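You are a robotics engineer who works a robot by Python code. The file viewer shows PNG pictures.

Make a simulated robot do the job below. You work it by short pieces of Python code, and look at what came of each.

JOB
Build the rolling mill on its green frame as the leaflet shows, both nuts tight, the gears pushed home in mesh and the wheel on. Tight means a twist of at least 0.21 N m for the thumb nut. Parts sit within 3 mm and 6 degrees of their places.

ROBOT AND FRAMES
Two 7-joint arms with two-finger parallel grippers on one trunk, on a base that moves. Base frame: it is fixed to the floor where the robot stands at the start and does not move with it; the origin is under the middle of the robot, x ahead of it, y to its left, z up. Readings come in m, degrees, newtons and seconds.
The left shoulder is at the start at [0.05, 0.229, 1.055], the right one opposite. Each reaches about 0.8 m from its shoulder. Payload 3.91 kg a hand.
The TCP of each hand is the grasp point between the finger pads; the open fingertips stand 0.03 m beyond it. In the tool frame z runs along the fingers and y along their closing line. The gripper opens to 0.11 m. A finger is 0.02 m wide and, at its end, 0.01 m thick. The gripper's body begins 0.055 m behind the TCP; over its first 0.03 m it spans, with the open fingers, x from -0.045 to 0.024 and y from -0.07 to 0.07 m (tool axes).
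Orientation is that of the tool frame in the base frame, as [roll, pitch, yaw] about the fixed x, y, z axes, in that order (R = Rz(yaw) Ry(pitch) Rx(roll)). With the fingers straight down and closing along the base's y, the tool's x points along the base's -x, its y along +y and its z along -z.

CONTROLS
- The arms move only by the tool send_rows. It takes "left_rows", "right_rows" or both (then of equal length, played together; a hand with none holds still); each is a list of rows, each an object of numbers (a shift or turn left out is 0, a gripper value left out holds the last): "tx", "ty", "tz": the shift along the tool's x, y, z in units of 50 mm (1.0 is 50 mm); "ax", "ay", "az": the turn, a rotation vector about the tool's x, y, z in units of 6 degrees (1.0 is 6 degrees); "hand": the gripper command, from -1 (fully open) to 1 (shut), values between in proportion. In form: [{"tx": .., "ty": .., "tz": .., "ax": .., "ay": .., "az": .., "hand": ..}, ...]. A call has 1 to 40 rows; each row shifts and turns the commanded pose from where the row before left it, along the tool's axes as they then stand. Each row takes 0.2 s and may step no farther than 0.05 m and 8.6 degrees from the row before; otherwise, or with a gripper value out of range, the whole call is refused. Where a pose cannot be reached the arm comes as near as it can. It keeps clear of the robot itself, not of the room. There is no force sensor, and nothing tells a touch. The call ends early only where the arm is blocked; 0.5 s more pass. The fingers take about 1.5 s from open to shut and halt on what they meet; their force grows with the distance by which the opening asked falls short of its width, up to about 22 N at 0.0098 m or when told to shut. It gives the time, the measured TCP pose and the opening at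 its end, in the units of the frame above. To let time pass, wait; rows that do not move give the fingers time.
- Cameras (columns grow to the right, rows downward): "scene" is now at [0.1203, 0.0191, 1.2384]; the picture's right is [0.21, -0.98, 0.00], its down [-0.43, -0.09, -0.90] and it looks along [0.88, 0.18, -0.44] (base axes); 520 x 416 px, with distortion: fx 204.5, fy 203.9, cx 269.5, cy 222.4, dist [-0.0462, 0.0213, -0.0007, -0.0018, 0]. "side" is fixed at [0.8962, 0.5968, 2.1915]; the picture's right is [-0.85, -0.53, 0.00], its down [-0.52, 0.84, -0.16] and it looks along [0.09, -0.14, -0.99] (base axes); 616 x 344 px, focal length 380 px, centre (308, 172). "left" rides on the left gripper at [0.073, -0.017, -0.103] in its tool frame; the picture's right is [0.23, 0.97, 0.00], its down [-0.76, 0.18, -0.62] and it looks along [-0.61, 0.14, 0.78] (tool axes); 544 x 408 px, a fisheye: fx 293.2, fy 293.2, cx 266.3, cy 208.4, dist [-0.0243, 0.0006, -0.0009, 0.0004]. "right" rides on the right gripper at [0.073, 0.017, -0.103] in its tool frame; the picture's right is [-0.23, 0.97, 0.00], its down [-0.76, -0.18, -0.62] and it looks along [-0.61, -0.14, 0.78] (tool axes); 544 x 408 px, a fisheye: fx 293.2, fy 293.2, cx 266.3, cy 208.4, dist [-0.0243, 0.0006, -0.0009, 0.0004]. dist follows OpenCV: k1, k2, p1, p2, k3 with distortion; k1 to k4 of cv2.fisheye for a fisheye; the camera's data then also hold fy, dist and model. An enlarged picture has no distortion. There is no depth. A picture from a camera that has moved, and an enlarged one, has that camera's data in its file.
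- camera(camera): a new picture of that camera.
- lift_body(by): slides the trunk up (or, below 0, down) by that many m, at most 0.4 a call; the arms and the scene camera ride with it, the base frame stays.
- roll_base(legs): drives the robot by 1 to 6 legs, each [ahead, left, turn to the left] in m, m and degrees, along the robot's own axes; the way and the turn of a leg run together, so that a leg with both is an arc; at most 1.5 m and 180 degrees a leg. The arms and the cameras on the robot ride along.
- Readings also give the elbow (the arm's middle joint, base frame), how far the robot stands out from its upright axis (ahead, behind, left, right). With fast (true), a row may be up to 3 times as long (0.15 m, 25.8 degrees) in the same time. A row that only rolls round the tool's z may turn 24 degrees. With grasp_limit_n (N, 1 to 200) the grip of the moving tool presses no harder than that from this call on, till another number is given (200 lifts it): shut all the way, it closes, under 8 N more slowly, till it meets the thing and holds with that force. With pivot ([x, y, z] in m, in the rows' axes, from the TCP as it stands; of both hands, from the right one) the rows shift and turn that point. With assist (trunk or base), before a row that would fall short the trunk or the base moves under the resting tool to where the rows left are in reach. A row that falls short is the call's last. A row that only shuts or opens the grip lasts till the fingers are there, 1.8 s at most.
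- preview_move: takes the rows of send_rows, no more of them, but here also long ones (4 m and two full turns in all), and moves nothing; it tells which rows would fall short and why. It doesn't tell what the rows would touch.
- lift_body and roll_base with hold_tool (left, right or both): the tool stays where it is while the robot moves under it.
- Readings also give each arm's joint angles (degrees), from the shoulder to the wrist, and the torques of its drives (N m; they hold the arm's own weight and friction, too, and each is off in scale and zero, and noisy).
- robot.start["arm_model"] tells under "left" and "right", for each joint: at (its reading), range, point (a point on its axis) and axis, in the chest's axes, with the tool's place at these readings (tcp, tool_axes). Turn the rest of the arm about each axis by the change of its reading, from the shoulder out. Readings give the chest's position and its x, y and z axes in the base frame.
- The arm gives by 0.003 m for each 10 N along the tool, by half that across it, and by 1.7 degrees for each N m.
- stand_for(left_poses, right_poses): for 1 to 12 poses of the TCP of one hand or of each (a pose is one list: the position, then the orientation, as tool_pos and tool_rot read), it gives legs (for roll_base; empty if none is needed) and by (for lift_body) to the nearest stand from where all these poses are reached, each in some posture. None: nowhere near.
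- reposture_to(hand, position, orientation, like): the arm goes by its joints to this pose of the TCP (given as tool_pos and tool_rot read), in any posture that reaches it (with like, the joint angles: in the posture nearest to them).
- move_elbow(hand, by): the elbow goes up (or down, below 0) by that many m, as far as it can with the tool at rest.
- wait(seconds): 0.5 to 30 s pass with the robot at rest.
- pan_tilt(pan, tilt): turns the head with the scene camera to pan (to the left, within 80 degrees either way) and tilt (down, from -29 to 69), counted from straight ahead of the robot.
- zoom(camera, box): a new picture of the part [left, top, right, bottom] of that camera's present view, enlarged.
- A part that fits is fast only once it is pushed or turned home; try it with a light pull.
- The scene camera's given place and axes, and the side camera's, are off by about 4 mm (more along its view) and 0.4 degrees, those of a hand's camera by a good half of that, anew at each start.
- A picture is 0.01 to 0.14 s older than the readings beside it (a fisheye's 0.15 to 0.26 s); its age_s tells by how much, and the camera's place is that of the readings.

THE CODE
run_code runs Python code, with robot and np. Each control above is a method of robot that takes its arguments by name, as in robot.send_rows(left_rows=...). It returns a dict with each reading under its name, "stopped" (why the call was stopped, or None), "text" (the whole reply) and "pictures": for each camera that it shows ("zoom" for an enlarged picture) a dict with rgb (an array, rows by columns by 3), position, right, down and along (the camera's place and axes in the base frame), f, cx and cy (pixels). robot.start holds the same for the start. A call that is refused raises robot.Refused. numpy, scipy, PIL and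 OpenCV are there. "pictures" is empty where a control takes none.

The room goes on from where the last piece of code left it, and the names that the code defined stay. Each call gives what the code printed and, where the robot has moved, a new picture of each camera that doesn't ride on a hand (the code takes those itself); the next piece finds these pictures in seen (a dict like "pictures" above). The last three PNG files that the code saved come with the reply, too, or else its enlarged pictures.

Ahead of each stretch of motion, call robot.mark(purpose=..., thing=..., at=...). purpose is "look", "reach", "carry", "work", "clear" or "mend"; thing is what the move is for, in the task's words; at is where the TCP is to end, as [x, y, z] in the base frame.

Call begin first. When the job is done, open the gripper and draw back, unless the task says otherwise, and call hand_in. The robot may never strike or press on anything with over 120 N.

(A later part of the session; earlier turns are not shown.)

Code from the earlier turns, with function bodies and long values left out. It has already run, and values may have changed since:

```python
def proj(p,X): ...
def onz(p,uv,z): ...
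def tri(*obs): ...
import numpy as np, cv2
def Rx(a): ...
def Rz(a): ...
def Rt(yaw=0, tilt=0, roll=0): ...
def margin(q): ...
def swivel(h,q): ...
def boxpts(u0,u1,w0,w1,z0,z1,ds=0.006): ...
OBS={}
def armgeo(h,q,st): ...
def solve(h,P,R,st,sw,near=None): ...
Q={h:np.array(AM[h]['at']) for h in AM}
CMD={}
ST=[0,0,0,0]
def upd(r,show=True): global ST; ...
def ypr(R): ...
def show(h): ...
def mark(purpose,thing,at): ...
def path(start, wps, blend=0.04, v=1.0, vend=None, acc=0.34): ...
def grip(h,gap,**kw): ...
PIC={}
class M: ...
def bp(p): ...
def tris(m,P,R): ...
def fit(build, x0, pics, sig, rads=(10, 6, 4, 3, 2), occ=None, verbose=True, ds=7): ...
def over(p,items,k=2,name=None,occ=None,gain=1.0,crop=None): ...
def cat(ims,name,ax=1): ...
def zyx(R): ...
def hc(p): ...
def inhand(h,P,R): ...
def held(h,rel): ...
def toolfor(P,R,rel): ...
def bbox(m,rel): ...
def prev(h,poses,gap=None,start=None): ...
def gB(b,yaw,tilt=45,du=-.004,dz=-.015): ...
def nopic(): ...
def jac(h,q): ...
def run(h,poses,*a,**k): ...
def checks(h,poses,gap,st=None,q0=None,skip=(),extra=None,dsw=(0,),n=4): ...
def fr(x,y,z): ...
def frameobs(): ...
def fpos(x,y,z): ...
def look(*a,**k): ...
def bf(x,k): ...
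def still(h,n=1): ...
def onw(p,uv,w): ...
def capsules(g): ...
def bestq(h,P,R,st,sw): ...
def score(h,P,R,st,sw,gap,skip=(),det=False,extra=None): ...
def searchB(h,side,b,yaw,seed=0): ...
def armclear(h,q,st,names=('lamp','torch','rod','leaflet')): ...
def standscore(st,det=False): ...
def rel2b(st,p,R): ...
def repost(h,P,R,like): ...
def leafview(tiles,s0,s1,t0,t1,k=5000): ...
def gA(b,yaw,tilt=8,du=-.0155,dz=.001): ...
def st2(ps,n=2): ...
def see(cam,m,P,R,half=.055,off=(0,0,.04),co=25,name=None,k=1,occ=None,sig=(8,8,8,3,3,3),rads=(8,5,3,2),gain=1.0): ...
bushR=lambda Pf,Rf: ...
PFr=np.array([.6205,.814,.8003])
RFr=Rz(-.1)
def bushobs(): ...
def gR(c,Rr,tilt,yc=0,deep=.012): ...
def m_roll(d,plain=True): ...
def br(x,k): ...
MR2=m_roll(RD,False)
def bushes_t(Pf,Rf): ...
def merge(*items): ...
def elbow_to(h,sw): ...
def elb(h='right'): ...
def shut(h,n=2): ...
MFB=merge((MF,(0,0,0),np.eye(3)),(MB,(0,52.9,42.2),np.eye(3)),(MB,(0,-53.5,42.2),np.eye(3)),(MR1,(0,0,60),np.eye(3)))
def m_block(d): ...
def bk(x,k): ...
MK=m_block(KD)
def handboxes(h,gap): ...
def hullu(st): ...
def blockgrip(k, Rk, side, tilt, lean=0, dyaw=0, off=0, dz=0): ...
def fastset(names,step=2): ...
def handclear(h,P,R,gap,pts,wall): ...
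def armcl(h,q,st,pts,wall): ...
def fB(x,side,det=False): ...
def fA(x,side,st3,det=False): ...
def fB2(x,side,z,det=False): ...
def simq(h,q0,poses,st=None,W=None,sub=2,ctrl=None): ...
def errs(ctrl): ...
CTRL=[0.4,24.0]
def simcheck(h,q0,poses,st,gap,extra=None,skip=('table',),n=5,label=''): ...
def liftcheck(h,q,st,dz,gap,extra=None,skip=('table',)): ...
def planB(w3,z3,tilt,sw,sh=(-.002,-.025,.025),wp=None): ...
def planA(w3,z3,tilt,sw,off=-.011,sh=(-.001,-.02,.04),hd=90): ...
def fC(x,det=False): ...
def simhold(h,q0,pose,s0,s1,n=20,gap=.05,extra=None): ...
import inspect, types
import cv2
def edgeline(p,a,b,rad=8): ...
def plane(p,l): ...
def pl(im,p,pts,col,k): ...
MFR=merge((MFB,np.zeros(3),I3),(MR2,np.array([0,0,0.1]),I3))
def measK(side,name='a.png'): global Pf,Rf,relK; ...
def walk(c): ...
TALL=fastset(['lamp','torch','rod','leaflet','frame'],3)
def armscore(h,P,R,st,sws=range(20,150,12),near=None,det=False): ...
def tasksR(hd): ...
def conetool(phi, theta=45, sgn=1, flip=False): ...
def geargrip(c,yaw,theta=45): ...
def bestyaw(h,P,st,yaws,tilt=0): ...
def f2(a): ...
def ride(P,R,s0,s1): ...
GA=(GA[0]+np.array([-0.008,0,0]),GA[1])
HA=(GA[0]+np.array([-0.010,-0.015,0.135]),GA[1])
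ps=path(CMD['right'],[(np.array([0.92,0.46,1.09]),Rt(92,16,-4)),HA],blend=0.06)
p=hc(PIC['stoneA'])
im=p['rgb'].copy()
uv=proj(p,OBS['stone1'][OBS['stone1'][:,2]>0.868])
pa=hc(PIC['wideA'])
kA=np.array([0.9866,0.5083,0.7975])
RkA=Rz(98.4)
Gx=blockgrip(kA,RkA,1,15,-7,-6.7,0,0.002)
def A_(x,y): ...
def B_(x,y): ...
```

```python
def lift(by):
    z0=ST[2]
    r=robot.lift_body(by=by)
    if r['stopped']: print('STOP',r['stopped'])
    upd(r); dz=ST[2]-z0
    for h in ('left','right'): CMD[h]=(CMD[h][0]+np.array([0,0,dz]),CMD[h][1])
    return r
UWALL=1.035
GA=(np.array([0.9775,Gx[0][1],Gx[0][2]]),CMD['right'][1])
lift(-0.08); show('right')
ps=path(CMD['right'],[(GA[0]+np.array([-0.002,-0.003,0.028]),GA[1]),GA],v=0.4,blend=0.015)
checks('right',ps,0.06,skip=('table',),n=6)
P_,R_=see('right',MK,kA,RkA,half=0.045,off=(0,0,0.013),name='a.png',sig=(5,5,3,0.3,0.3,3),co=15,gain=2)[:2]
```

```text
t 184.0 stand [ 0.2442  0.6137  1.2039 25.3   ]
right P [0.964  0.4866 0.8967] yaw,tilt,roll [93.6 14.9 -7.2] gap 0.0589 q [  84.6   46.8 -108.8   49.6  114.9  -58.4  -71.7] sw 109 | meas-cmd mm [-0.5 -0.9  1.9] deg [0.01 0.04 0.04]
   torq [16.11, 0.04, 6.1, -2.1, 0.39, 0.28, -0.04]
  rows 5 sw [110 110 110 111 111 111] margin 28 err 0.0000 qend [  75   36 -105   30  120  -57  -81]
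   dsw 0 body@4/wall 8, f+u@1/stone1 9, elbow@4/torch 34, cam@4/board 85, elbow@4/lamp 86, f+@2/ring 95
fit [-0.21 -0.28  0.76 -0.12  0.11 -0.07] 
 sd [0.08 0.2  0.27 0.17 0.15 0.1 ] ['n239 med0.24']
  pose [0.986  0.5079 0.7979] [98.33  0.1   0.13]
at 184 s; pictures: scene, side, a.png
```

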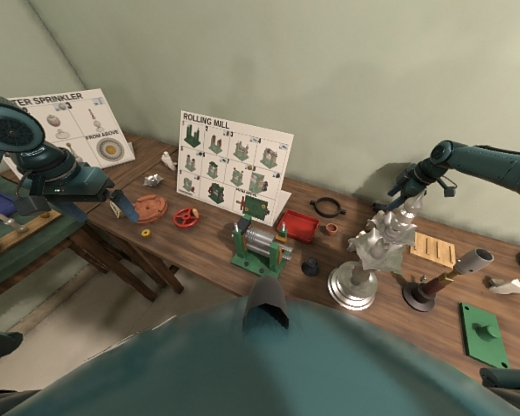

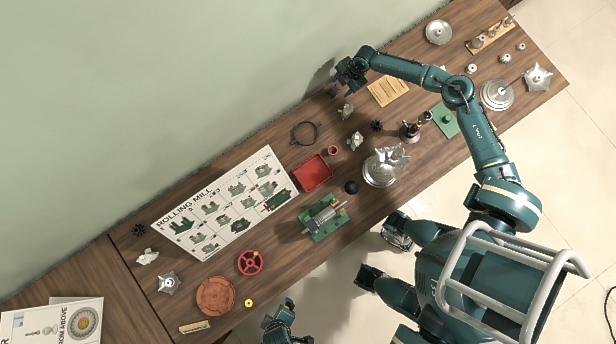

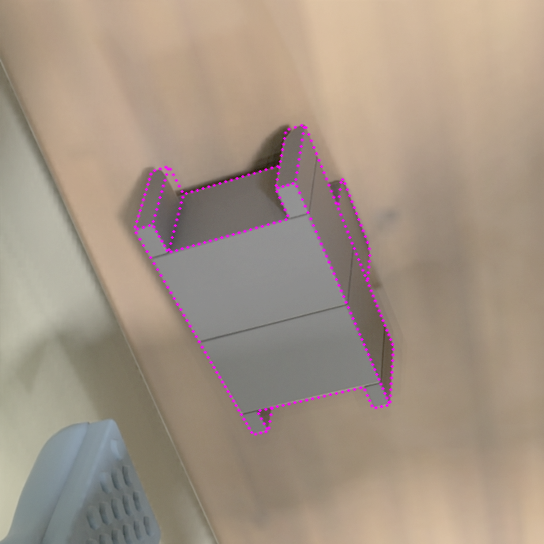

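```python
GA=(np.array([0.9772,0.5035,0.8397]),CMD['right'][1])
ps=path(CMD['right'],[(GA[0]+np.array([-0.002,-0.003,0.026]),GA[1]),GA],v=0.4,blend=0.015)
run('right',ps)
shut('right')
P_,R_=see('right',MK,np.array([0.9795,0.508,0.7985]),Rz(92)@Rx(-3),half=0.04,off=(0,0,0.013),name='a.png',sig=(3,3,3,6,6,4),co=25,gain=2,rads=(12,8,5,3,2))[:2]
relK=inhand('right',P_,R_); print(relK[0],(relK[1]).round(3))
```

```text
t 185.5 stand [ 0.2444  0.6137  1.2039 25.3   ]
right P [0.9766 0.5028 0.8419] yaw,tilt,roll [93.6 14.9 -7.2] gap 0.0589 q [  75.2   36.6 -103.9   31.8  118.   -57.6  -80.2] sw 109 | meas-cmd mm [-0.6 -0.7  2.2] deg [0.01 0.04 0.04]
   torq [18.16, 2.36, 3.76, -1.49, 0.22, 0.23, 0.03]
right P [0.9767 0.5052 0.8432] yaw,tilt,roll [93.5 14.9 -7.1] gap 0.0276 q [  75.2   36.4 -103.7   31.5  117.9  -57.9  -80.3] sw 109 | meas-cmd mm [-0.5  1.7  3.5] deg [ 0.01  0.14 -0.03]
   torq [15.92, 1.53, 3.43, -2.18, 0.07, 0.34, -0.01]
fit [ 1.54  1.53 -1.53  0.2  -3.43 -0.7 ] 
 sd [0.12 0.18 0.21 0.19 0.24 0.14] ['n180 med0.39']
  pose [0.9823 0.5095 0.7973] [91.3  -0.1  -6.43]
[ 0.0054 -0.      0.0428] [[-0.966 -0.009 -0.258]
 [-0.007  1.    -0.01 ]
 [ 0.258 -0.008 -0.966]]
at 187 s; pictures: scene, side, a.png
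```

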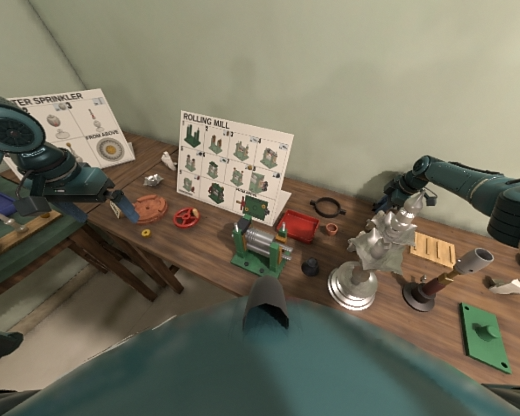

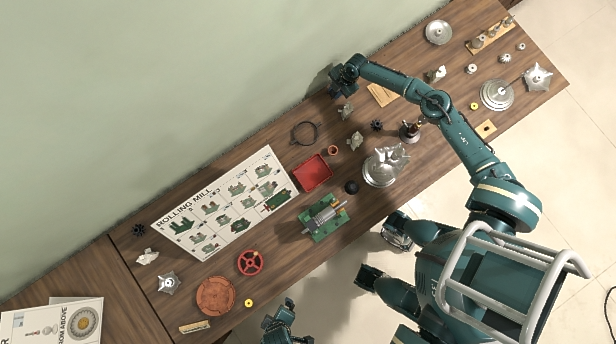

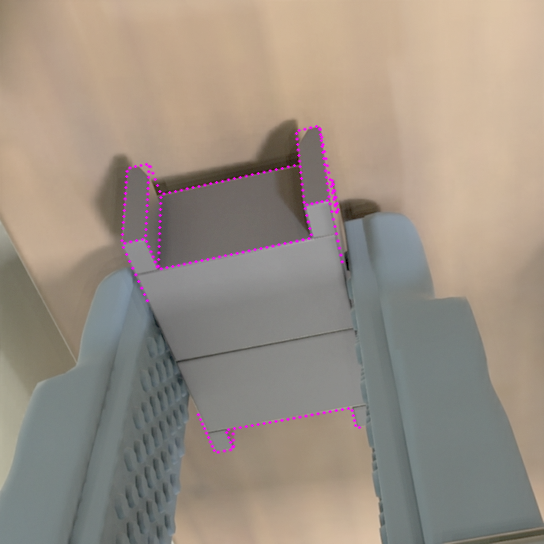

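```python
Pl,Rl=toolfor(fr(0,-53,111),RFr,relK); print(Pl,ypr(Rl))
mark('carry','bearing block',Pl)
lift(0.079); show('right')
ex=bbox(MK,relK)
Hv=(Pl+np.array([0,0,0.062]),Rl)
OBS['blockL']=boxpts(0.597,0.644,0.853,0.881,0.917,0.934)
for wps in ([(np.array([0.93,0.53,1.04]),Rt(75,15,-3)),(np.array([0.80,0.68,1.08]),Rt(35,15)),(Hv[0]+np.array([0.01,0,0.04]),Rl),Hv],
            [(np.array([0.92,0.54,1.07]),Rt(75,15,-3)),(np.array([0.78,0.70,1.10]),Rt(35,15)),(Hv[0]+np.array([0.01,0,0.05]),Rl),Hv]):
    ps=path(CMD['right'],wps,blend=0.07,v=0.9)
    q=checks('right',ps,0.028,extra=ex,skip=('table','part/frame'),n=8)
```

```text
[0.6146 0.7614 0.954 ] [ 0.46 14.94 -0.59]
t 188.3 stand [ 0.2444  0.6124  1.2792 25.3   ]
right P [0.9775 0.5036 0.9187] yaw,tilt,roll [93.6 14.9 -7.2] gap 0.0276 q [  76.1   36.6 -106.    32.2  119.6  -57.3  -80.2] sw 111 | meas-cmd mm [0.3 0.1 3.7] deg [0.01 0.04 0.04]
   torq [19.43, 2.39, 4.35, -2.09, 0.36, 0.11, 0.01]
  rows 17 sw [111 111 109 111 113 117 120 121 121 121] margin 25 err 0.0000 qend [ 107    8 -122  109   84  -66  125]
   dsw 0 body@0/wall 11, f-@16/frame 30, f+@0/stone1 41, part@16/rollsin 53, part@16/bushes 57, cam@9/lamp 70, f+@16/blockL 84, part@0/ring 95
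  rows 18 sw [111 109 109 113 119 122 122] margin 25 err 0.0000 qend [ 107    8 -122  109   85  -65  125]
   dsw 0 body@0/wall 11, f-@17/frame 30, f+@0/stone1 41, part@17/rollsin 53, part@17/bushes 57, cam@8/lamp 75, f+@17/blockL 84, part@0/ring 95
at 188 s; pictures: scene, side
```

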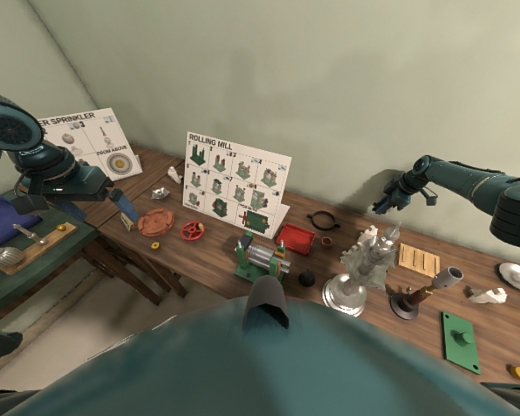

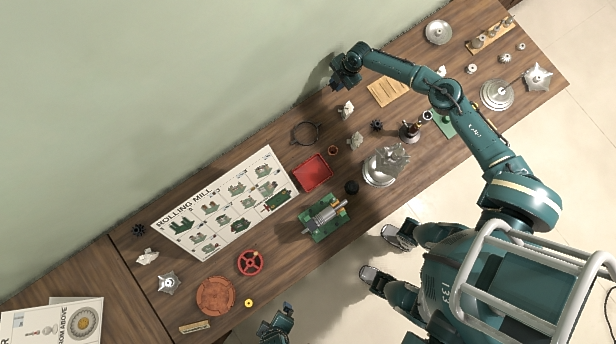

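```python
ps=path(CMD['right'],[(np.array([0.93,0.53,1.05]),Rt(75,15,-3)),(np.array([0.79,0.69,1.09]),Rt(35,15)),(Hv[0]+np.array([0.01,0,0.04]),Rl),Hv],blend=0.07,v=0.9)
msg=prev('right',ps); print(msg)
assert 'every row' in msg
run('right',st2(ps))
MFR=merge((MFR,np.zeros(3),np.eye(3)),(MK,np.array([0,0.053,0.108]),np.eye(3)))
Pf,Rf=PFr.copy(),RFr.copy()
P_,R_=held('right',relK)
p=look('right',fr(0,-30,120),0.08); nopic(); over(hc(p),[(MFR,Pf,Rf),(MK,P_,R_)],k=2,name='a.png',gain=1.2);
```

```text
every row is in reach
t 192.2 stand [ 0.244   0.6125  1.279  25.3   ]
right P [0.614  0.7608 1.0225] yaw,tilt,roll [ 0.5 14.9 -0.6] gap 0.0276 q [ 107.3    8.6 -121.2  109.2   84.6  -66.4  124.6] sw 121 | meas-cmd mm [-0.6 -0.6  6.5] deg [-0.01  0.04  0.04]
   torq [15.44, 1.5, 7.12, -1.42, -0.13, -0.26, 0.0]
at 192 s; pictures: scene, side, z.png, a.png
```

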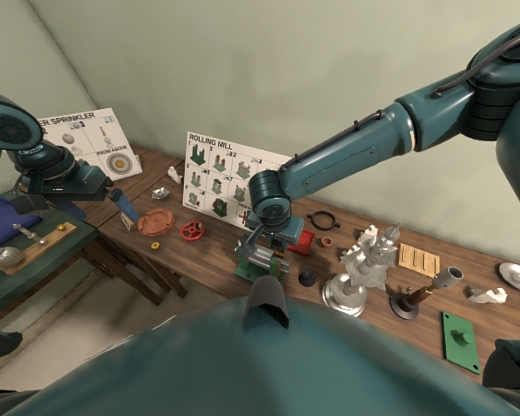

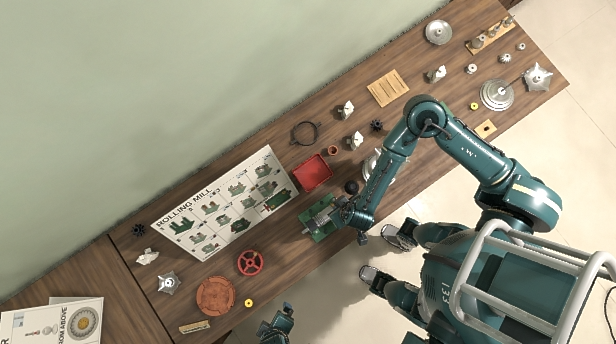

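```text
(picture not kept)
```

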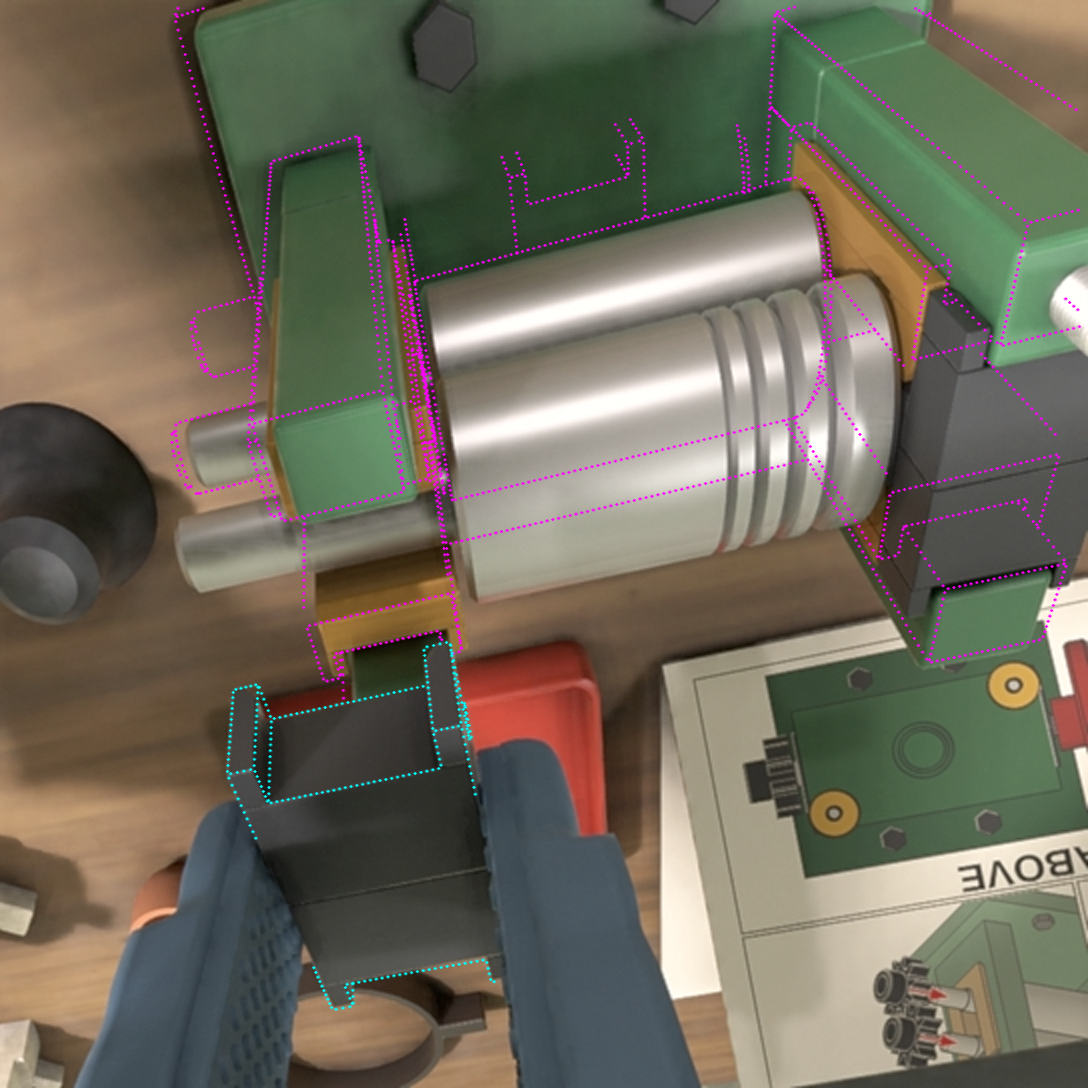

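```python
E3=np.eye(3)
MFR=merge((MFB,np.zeros(3),E3),(MR2,np.array([0,0,100.]),E3),(MK,np.array([0,53,108.]),E3))
Pf=PFr+np.array([0,0.001,-0.005])
measK(-1);
```

```text
fit [-0.4   0.08  0.15  0.14  0.92  0.3 ] 
 sd [0.18 0.08 0.16 0.2  0.2  0.11] ['n190 med0.46']
  pose [0.6199 0.7611 0.9733] [0.2  0.92 0.14]
fit [ 0.43 -0.24 -2.7   0.03  0.96 -0.52] 
 sd [0.08 0.06 0.1  0.03 0.05 0.04] ['n732 med0.69', 'n786 med0.51']
frame [0.6229 0.8159 0.7949] [-0.62  0.96  0.03]  block in frame [ -5.4 -54.7 178.3] [ 0.82 -0.04  0.1 ]
at 192 s; pictures: b.png, z.png, a.png
```

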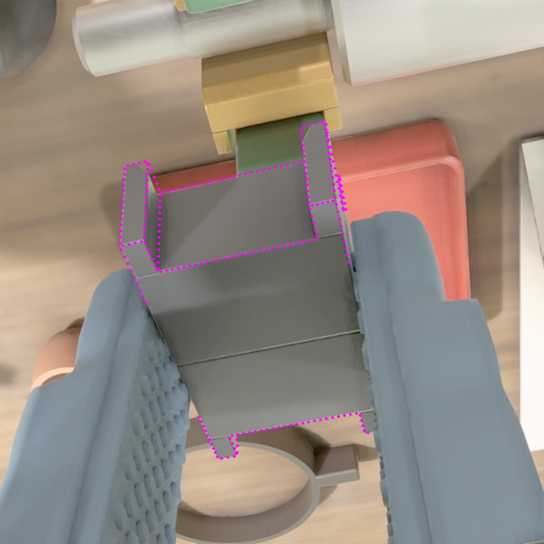

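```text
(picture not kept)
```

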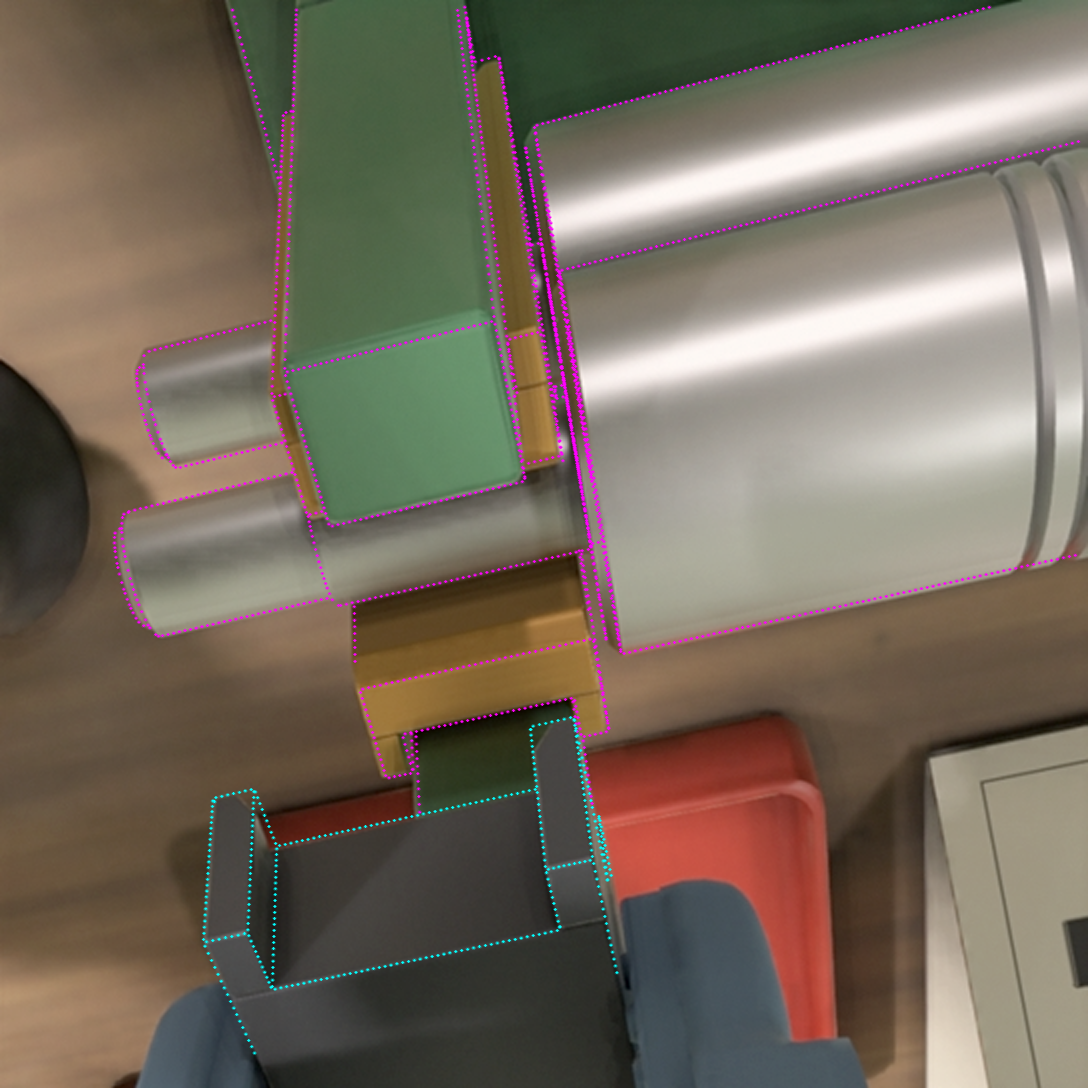

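```python
T=toolfor(fpos(0,-53,129.5),Rf,relK); Ta=toolfor(fpos(0,-53,162),Rf,relK)
ps=path(CMD['right'],[Ta,T],v=0.35,blend=0.01)
checks('right',ps,0.028,extra=ex,skip=('table','part/frame'),n=7)
run('right',st2(ps))
measK(-1);
```

```text
rows 5 sw [121 121 121 121 121 121] margin 22 err 0.0000 qend [ 100    6 -125  104   79  -63  127]
   dsw 0 part@4/rollsin 4, f-@4/frame 7, part@4/bushes 8, f+@4/blockL 66, fore@4/lamp 85
t 194.0 stand [ 0.2437  0.6136  1.2789 25.3   ]
right P [0.6175 0.7619 0.973 ] yaw,tilt,roll [-0.1 14.9 -0.6] gap 0.0276 q [ 101.5    6.2 -125.5  105.1   79.1  -62.9  126.9] sw 122 | meas-cmd mm [-1.8 -1.4  5.9] deg [ 0.1  -0.    0.26]
   torq [14.76, 0.11, 6.57, -1.58, -0.33, -0.13, 0.01]
fit [ 0.47 -0.25 -0.68 -0.43  0.05 -0.37] 
 sd [0.17 0.09 0.16 0.21 0.18 0.14] ['n182 med0.40']
  pose [0.6251 0.7625 0.9238] [-1.   1.  -0.4]
fit [ 0.57 -0.57 -0.39 -0.26  0.06 -0.04] 
 sd [0.09 0.07 0.09 0.04 0.05 0.05] ['n592 med0.88', 'n752 med0.55']
frame [0.6237 0.8155 0.7947] [-0.67  1.02 -0.23]  block in frame [ -0.3 -53.5 128.9] [-0.33 -0.02 -0.16]
at 194 s; pictures: scene, side, b.png, z.png, a.png
```

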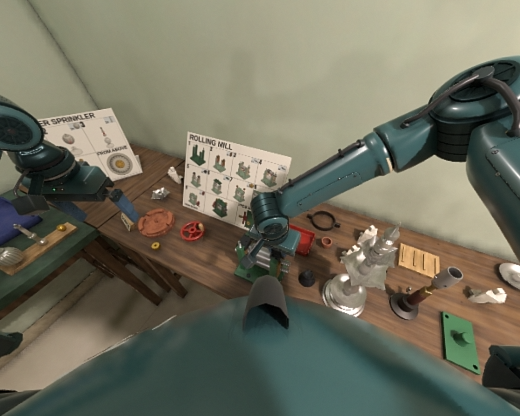

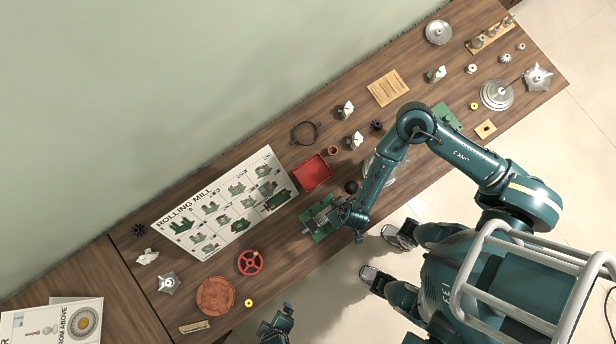

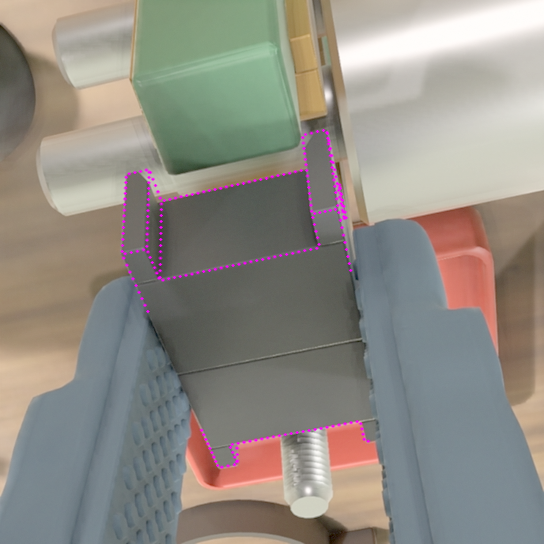

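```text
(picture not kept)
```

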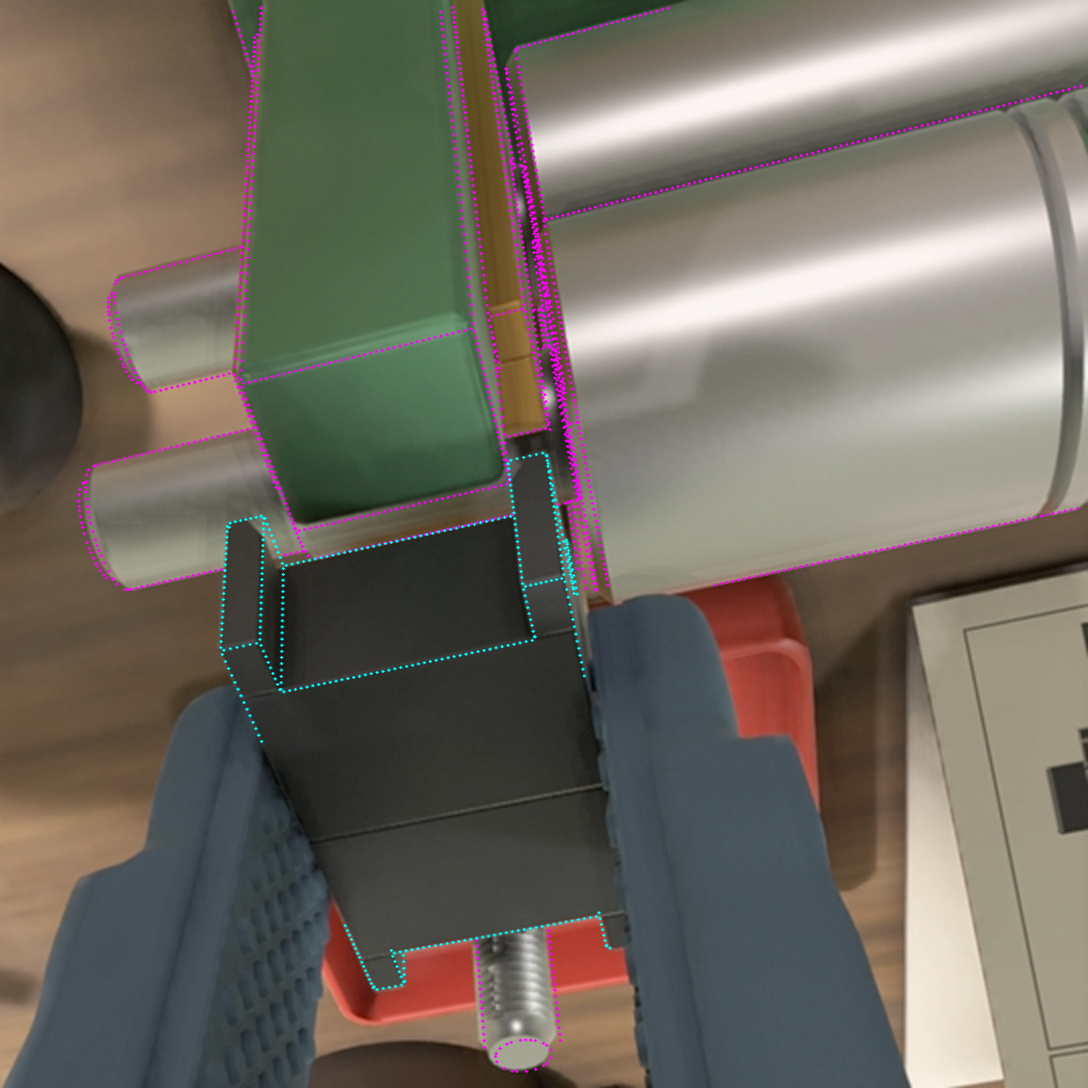

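```python
T=(CMD['right'][0]+Rf@np.array([0.0002,0.0003,-0.0190]),CMD['right'][1])
run('right',st2(path(CMD['right'],[T],v=0.12)))
measK(-1);
```

```text
t 195.3 stand [ 0.2437  0.6136  1.2789 25.3   ]
right P [0.6172 0.7625 0.9534] yaw,tilt,roll [-0.  14.8 -0.7] gap 0.0276 q [  99.1    5.4 -126.7  103.5   77.   -62.   127.5] sw 121 | meas-cmd mm [-1.9 -1.   5.3] deg [0.   0.1  0.33]
   torq [15.76, 1.03, 6.6, -1.29, -0.37, -0.24, 0.0]
fit [ 0.24  0.14  0.12 -0.07 -0.49 -0.09] 
 sd [0.22 0.08 0.18 0.2  0.19 0.12] ['n160 med0.44']
  pose [0.6249 0.7627 0.9047] [-1.08  0.51 -0.47]
fit [ 0.19 -0.05  0.35  0.   -0.18 -0.17] 
 sd [0.09 0.08 0.08 0.04 0.05 0.05] ['n488 med0.84', 'n674 med0.62']
frame [0.6236 0.8155 0.7947] [-0.84  0.84 -0.23]  block in frame [  0.5 -53.3 109.8] [-0.24 -0.33 -0.23]
at 195 s; pictures: scene, side, b.png, z.png, a.png
```

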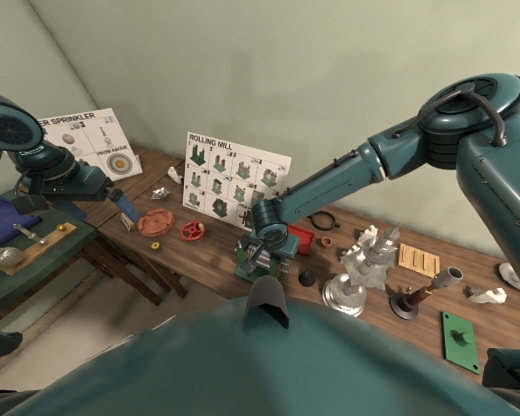

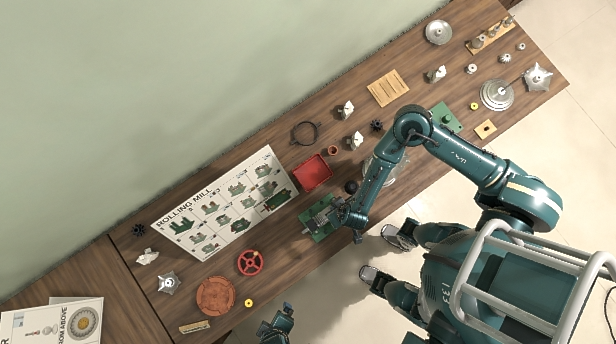

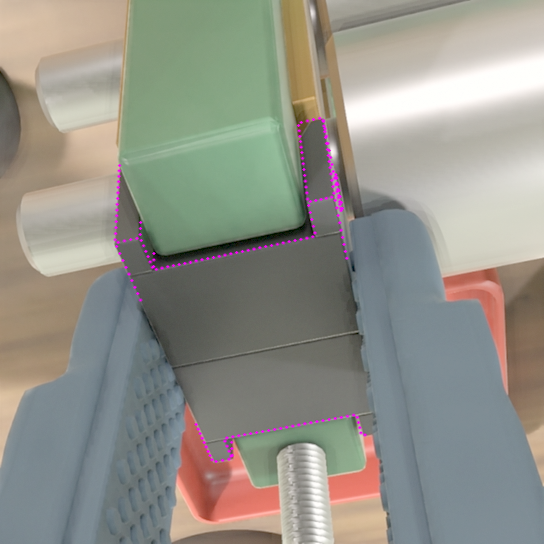

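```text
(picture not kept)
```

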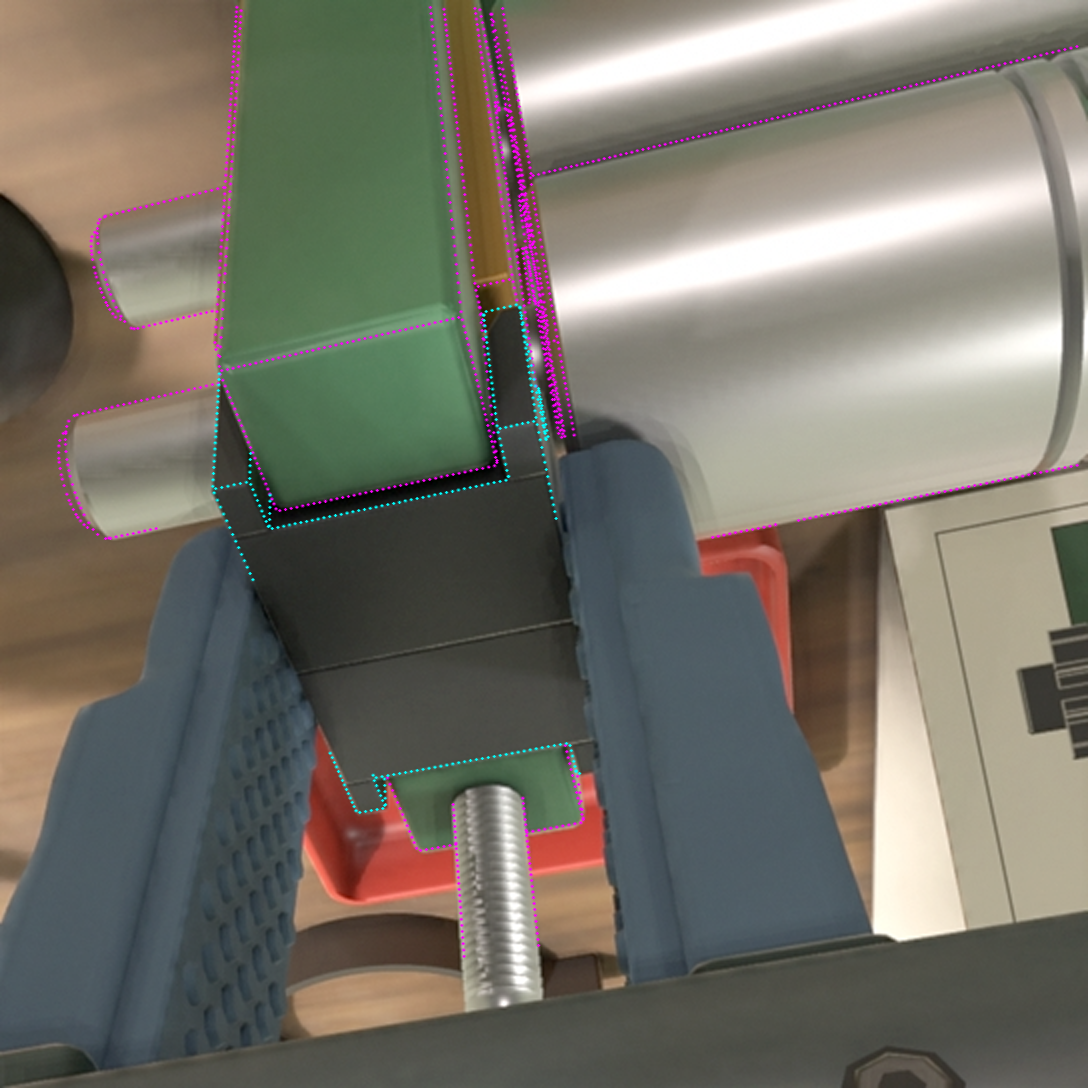

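```python
mark('clear','bearing block',CMD['right'][0]+np.array([0,0,0.06]))
grip('right',0.046)
still('right',1)
P_,R_=see('right',MK,fpos(0,-53,108),Rf,half=0.04,off=(0,0,0.013),name='b.png',sig=(1,1,3,2,2,2),co=6,gain=2,occ=tris(MFR,Pf,Rf),rads=(5,3,2))[:2]
print((Rf.T@(P_-Pf)*1000).round(1),zyx(Rf.T@R_))
MFR=merge((MFR,np.zeros(3),E3),(MK,np.array([0,-53,108.]),E3))
OBS['blockR']=boxpts(0.597,0.644,0.747,0.775,0.917,0.934)
PIC['capS']=look('scene',np.array([0.645,0.23,0.815]),0.085); PIC['capT']=look('side',np.array([0.645,0.23,0.815]),0.085)
print(PIC['capS']['rgb'].shape,PIC['capT']['rgb'].shape)
a=cv2.resize(PIC['capS']['rgb'],None,fx=2,fy=2,interpolation=cv2.INTER_CUBIC);b=cv2.resize(PIC['capT']['rgb'],None,fx=1.3,fy=1.3,interpolation=cv2.INTER_CUBIC)
cat([a,b],'a.png')
```

```text
right P [0.6173 0.7626 0.9534] yaw,tilt,roll [-0.  14.8 -0.7] gap 0.0456 q [  99.1    5.5 -126.7  103.5   77.   -62.   127.5] sw 121 | meas-cmd mm [-1.8 -0.9  5.3] deg [0.   0.1  0.33]
   torq [14.69, 0.3, 6.14, -0.76, -0.16, -0.12, 0.02]
fit [ 0.64  0.22 -0.13  0.21 -1.67  0.26] 
 sd [0.18 0.06 0.15 0.16 0.23 0.08] ['n228 med0.36']
  pose [0.6247 0.763  0.9024] [-0.58 -0.83  0.  ]
[  0.3 -53.  107.5] [ 0.26 -1.67  0.23]
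(417, 520, 3) (344, 616, 3)
at 196 s; pictures: scene, side, b.png, a.png
```

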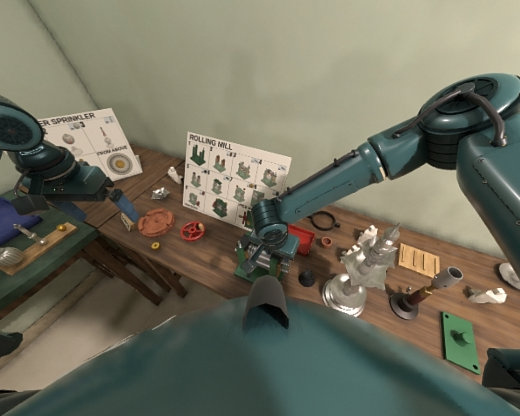

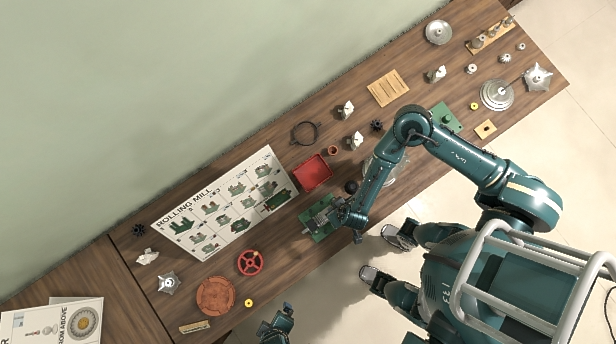

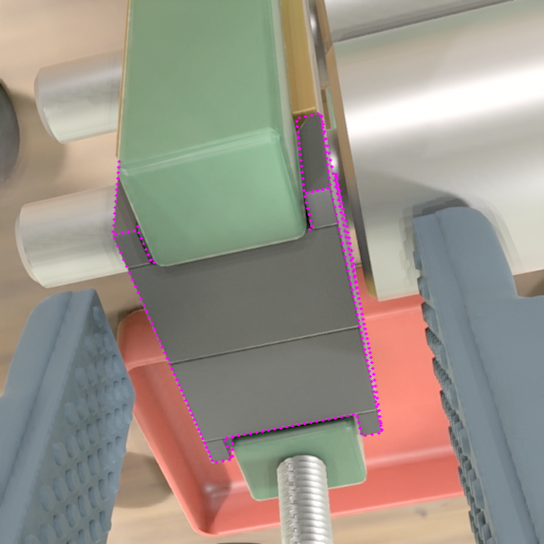

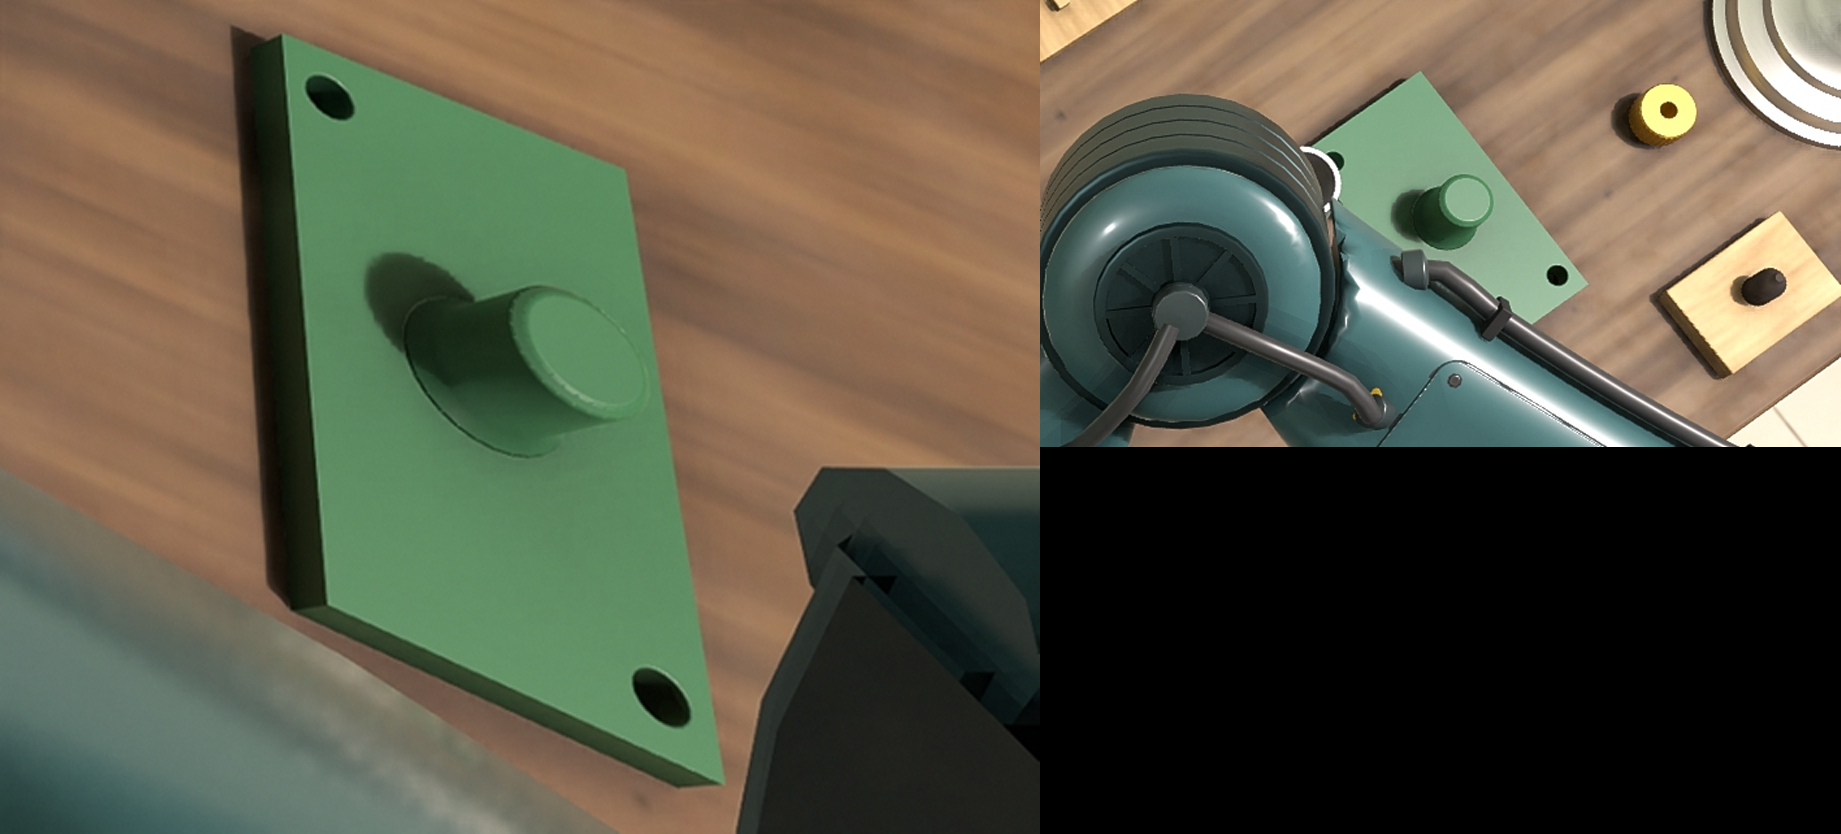

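```python
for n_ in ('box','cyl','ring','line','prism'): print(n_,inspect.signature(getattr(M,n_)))
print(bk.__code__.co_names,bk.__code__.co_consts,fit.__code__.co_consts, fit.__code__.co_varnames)
ps_=PIC['capS']; pt_=PIC['capT']
def s2(x,y): return ((x+.5)/2-.5,(y+.5)/2-.5)
def t2(x,y): return ((x-1040+.5)/1.3-.5,(y+.5)/1.3-.5)
for nm,a,b in (('BR',(625,169),(1421,71)),('FR',(724,784),(1588,284)),('hole',(661,697),(1557,275)),('knob',(585,347),(1468,199))):
    print(nm,tri((ps_,s2(*a)),(pt_,t2(*b))))
for a in ((283,35),(327,605),(330,97)): print(onz(ps_,s2(*a),0.809))
```

```text
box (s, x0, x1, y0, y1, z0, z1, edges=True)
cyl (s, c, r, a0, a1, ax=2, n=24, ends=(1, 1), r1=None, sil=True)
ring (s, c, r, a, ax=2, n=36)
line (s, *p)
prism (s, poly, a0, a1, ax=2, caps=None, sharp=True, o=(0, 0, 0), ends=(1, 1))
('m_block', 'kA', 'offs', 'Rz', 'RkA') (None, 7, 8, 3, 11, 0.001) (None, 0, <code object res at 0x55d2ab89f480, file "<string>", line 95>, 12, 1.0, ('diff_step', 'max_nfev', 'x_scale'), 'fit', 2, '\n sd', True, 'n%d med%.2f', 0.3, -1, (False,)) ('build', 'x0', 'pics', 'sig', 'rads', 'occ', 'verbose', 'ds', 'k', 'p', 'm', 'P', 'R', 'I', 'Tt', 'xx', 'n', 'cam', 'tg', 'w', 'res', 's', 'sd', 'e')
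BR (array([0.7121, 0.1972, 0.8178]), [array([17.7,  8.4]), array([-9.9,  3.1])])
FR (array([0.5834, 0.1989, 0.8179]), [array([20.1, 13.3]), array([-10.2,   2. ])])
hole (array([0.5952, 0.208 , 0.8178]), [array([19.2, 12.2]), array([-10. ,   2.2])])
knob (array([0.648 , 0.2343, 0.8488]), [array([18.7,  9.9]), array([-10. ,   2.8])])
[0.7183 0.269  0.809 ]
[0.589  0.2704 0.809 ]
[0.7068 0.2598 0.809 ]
at 196 s; pictures: none, as the robot has not moved
```

```python
def m_cap(d):
    L,W,T_,rk,Hk,hx,hy,rh=d
    m=M(); m.box(-W/2,W/2,-L/2,L/2,0,T_)
    m.cyl((0,0),rk,T_,T_+Hk-2,ends=(0,0)); m.ring((0,0),rk-1.8,T_+Hk); m.ring((0,0),rk+1.6,T_)
    for s in (1,-1): m.ring((-s*hx,s*hy),rh,T_)
    return m
dC=np.array([72,129,10,13,31,26.5,53,4.8]); MC=m_cap(dC)
cP=np.array([0.648,0.234,0.799]); cR=Rz(90)
GC=(cP+np.array([0,0,0.010+0.004+0.030]),Rt(90,0))
HC=(GC[0]+np.array([0,0,0.11]),GC[1])
wps=[(CMD['right'][0]+np.array([0,0,0.06]),CMD['right'][1]),(np.array([0.77,0.69,1.08]),Rt(25,8)),(np.array([0.85,0.50,1.09]),Rt(60,0)),(np.array([0.79,0.28,1.09]),Rt(85,0)),(HC[0]+np.array([0.01,0,0.08]),GC[1]),HC]
ps=path(CMD['right'],wps,blend=0.08)
q=checks('right',ps,0.06,skip=('table','f+/rollsin'),n=8)
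ps2=path(HC,[GC]); q=checks('right',ps2,0.06,q0=q,skip=('table',),n=5)
relC=(GC[1].T@(cP-GC[0]),GC[1].T@cR); exC=bbox(MC,relC)
Pl,Rl=toolfor(fr(0,0,135),RFr,relC); print(Pl,ypr(Rl))
Hv=(Pl+np.array([0,0,0.045]),Rl)
wb=[(GC[0]+np.array([0.0,-0.01,0.10]),GC[1]),(np.array([0.70,0.21,1.07]),Rt(90,0)),(np.array([0.84,0.30,1.09]),Rt(80,0)),(np.array([0.85,0.52,1.09]),Rt(55,0)),(np.array([0.77,0.70,1.08]),Rt(20,0)),(Hv[0]+np.array([0.01,-0.01,0.035]),Rl),Hv]
ps3=path(GC,wb,blend=0.08,v=0.8); q=checks('right',ps3,0.026,q0=q,extra=exC,skip=('table',),n=8)
```

```text
rows 22 sw [121 120 114 109 101  86  80  87  87] margin 17 err 0.0000 qend [ 116  125 -130  117   69  -81  -66]
   dsw 0 f-@0/blockR 14, f-@0/rollsin 17, f-@0/bushes 17, f-@0/frame 19, f+u@0/blockL 47, cam@7/lamp 62, f+@14/torch 68, f+@21/pegblock 110
  rows 6 sw [ 88  91  95 121 127 130 130] margin 6 err 0.0094 qend [  84   98 -137  104   74  -40  -52]
   dsw 0 mot@0/torch 73, f+u@5/pegblock 74, body@5/stone3 87, mot@5/torchknob 99, cam@2/rod 122
[0.6205 0.814  0.9793] [-0.1 -0.   0. ]
  rows 30 sw [128 101  90  90  90  90  89] margin 14 err 0.0000 qend [ 84  11 -94  91  84 -85 106]
   dsw 0 part@29/frame 21, elbow@29/lamp 26, part@0/torch 31, part@29/blockR 46, part@29/blockL 46, part@1/pegblock 55, part@29/rollsin 60, part@29/bushes 64
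at 196 s; pictures: none, as the robot has not moved
```

```python
GN=(np.array([0.625,0.115,0.832]),Rt(90,0))
for nm,Gp in (('cap',GC),('nut',GN)):
  for z in (1.279,1.20):
    st=[ST[0],ST[1],z,ST[3]]
    for sw in (40,55,70,85,100,115):
        q=solve('right',*Gp,st,sw,near=(116,110,-130,110,69,-70,-66))
        if q is None: print(nm,z,sw,None); continue
        print(nm,z,sw,np.round(q),round(margin(q)),round(armcl('right',q,st,TALL,UWALL)*1000))
```

```text
cap 1.279 40 [ 157.  159. -139.  104.   31.  -97.  -95.] -12 66
cap 1.279 55 [ 149.  150. -145.  104.   41.  -90.  -86.] -3 67
cap 1.279 70 [ 141.  140. -150.  104.   49.  -82.  -77.] -3 68
cap 1.279 85 [ 133.  129. -154.  104.   57.  -72.  -70.] -7 69
cap 1.279 100 [ 125.  119. -156.  104.   63.  -62.  -63.] -9 70
cap 1.279 115 [ 113.  108. -155.  104.   69.  -51.  -57.] -8 71
cap 1.2 40 [ 156.  154. -134.  114.   37. -110.  -91.] -7 66
cap 1.2 55 [ 146.  145. -137.  114.   48. -101.  -81.] 2 67
cap 1.2 70 [ 135.  136. -139.  114.   57.  -91.  -73.] 8 68
cap 1.2 85 [ 122.  127. -138.  114.   64.  -80.  -67.] 9 69
cap 1.2 100 [ 106.  118. -132.  114.   71.  -68.  -62.] 15 70
cap 1.2 115 [  81.  111. -118.  114.   77.  -56.  -58.] 29 71
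nut 1.279 40 [ 157.  156. -124.   87.   33.  -93. -116.] -9 57
nut 1.279 55 [ 148.  149. -130.   87.   43.  -87. -108.] -2 56
nut 1.279 70 [ 139.  142. -136.   87.   53.  -79. -101.] 5 56
nut 1.279 85 [ 130.  135. -142.   87.   62.  -70.  -95.] 5 56
nut 1.279 100 [ 121.  127. -146.   87.   71.  -60.  -90.] 1 56
nut 1.279 115 [ 110.  118. -148.   87.   80.  -50.  -87.] -1 56
nut 1.2 40 [ 154.  152. -118.   98.   37. -106. -112.] -5 56
nut 1.2 55 [ 143.  146. -123.   98.   49.  -98. -104.] 1 56
nut 1.2 70 [ 131.  140. -126.   98.   59.  -88.  -97.] 7 56
nut 1.2 85 [ 119.  133. -128.   98.   68.  -78.  -92.] 14 56
nut 1.2 100 [ 105.  127. -127.   98.   77.  -67.  -88.] 20 56
nut 1.2 115 [  89.  120. -123.   98.   85.  -56.  -86.] 24 56
at 196 s; pictures: none, as the robot has not moved
```

```python
def traj(h,q0,poses,st):
    out=simq(h,q0,poses,st=st)
    return out
o=traj('right',Q['right'],ps[:3],ST); print(type(o),len(o),type(o[0]),o[0] if not isinstance(o[0],list) else o[0][:2])
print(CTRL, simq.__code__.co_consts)
```

```text
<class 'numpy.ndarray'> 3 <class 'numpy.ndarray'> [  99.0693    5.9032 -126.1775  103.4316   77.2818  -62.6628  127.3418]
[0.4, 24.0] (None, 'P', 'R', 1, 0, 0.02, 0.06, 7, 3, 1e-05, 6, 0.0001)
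at 196 s; pictures: none, as the robot has not moved
```

```python
TALL=fastset(['lamp','torch','rod','leaflet','frame'],3)
def evalpath(h,q0,poses,st,gap=0.05,hand=False):
    qs=simq(h,q0,poses,st=st)
    m=min(margin(q) for q in qs)
    c=min(armcl(h,q,st,TALL,UWALL) for q in qs)
    e=max(np.linalg.norm(armgeo(h,q,st)['P']-p_[0]) for q,p_ in zip(qs,poses))
    return qs[-1],'m%d c%d e%.0f sw%d'%(m,c*1000,e*1000,swivel(h,qs[-1])),qs
Fh=(np.array([0.62,0.76,1.04]),Rt(0,10))
def back(Gp,yaw0=0):
    y1=ypr(Gp[1])[0]
    f=lambda s: Rt(yaw0+(y1-yaw0)*s,0)
    return [(np.array([0.77,0.69,1.08]),f(.25)),(np.array([0.85,0.51,1.09]),f(.55)),(np.array([0.80,0.29,1.09]),f(.9)),(Gp[0]+np.array([0.02,0,0.2]),f(1)),(Gp[0]+np.array([0,0,0.07]),f(1)),Gp]
Pcap=(np.array([0.62,0.814,0.98]),Rt(0,0)); Pnut=(np.array([0.647,0.761,0.975]),Rt(0,0))
for hd,w in ((10,0.74),(10,0.68),(5,0.70),(0,0.72),(0,0.66),(-10,0.72),(15,0.70)):
    u=0.465-hullu([0,0,1.2,hd]); st=[u,w,1.283,hd]
    for sw0 in (120,):
        q0=solve('right',*Fh,st,sw0,near=Q['right'])
        s='hd%d w%.2f u%.3f q0 %s: '%(hd,w,u,np.round(q0))
        q1,t1,_=evalpath('right',q0,path(Fh,back(GC),blend=0.08),st)
        q2,t2,_=evalpath('right',q1,path(GC,back(GC)[::-1][1:]+[(Pcap[0]+np.array([0,0,.07]),Pcap[1]),Pcap],blend=0.08),st)
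        q3,t3,_=evalpath('right',q2,path(Pcap,[(Pcap[0]+np.array([0,0,.07]),Pcap[1])]+back(GN),blend=0.08),st)
        q4,t4,_=evalpath('right',q3,path(GN,back(GN)[::-1][1:]+[(Pnut[0]+np.array([0,0,.07]),Pnut[1]),Pnut],blend=0.08),st)
        print(s,t1,'|',t2,'|',t3,'|',t4)
```

```text
hd10 w0.74 u0.281 q0 [ 111.   14. -120.  123.   84.  -63.  117.]:  m6 c67 e0 sw132 | m13 c39 e0 sw100 | m8 c43 e0 sw148 | m14 c9 e0 sw92
hd10 w0.68 u0.281 q0 [ 109.    4. -117.  113.   89.  -64.  116.]:  m8 c70 e0 sw129 | m14 c43 e0 sw103 | m8 c47 e0 sw140 | m14 c15 e0 sw93
hd5 w0.70 u0.296 q0 [ 109.    2. -116.  114.   88.  -64.  116.]:  m12 c69 e0 sw128 | m17 c50 e0 sw105 | m15 c53 e0 sw138 | m18 c25 e0 sw98
hd0 w0.72 u0.313 q0 [ 109.   -0. -115.  117.   87.  -64.  115.]:  m15 c68 e0 sw126 | m17 c58 e0 sw107 | m17 c55 e0 sw136 | m21 c38 e0 sw103
hd0 w0.66 u0.313 q0 [ 108.  -10. -113.  105.   91.  -65.  113.]:  m14 c71 e0 sw123 | m6 c45 e0 sw106 | m7 c47 e0 sw131 | m17 c30 e0 sw101
hd-10 w0.72 u0.281 q0 [ 107.   -8. -114.  104.   91.  -63.  100.]:  m16 c67 e0 sw119 | m6 c67 e0 sw112 | m6 c56 e0 sw122 | m16 c42 e0 sw107
hd15 w0.70 u0.266 q0 [ 110.   14. -120.  118.   87.  -64.  118.]:  m5 c68 e0 sw131 | m11 c31 e0 sw97 | m4 c35 e0 sw146 | m12 c-6 e0 sw85
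at 196 s; pictures: none, as the robot has not moved
```

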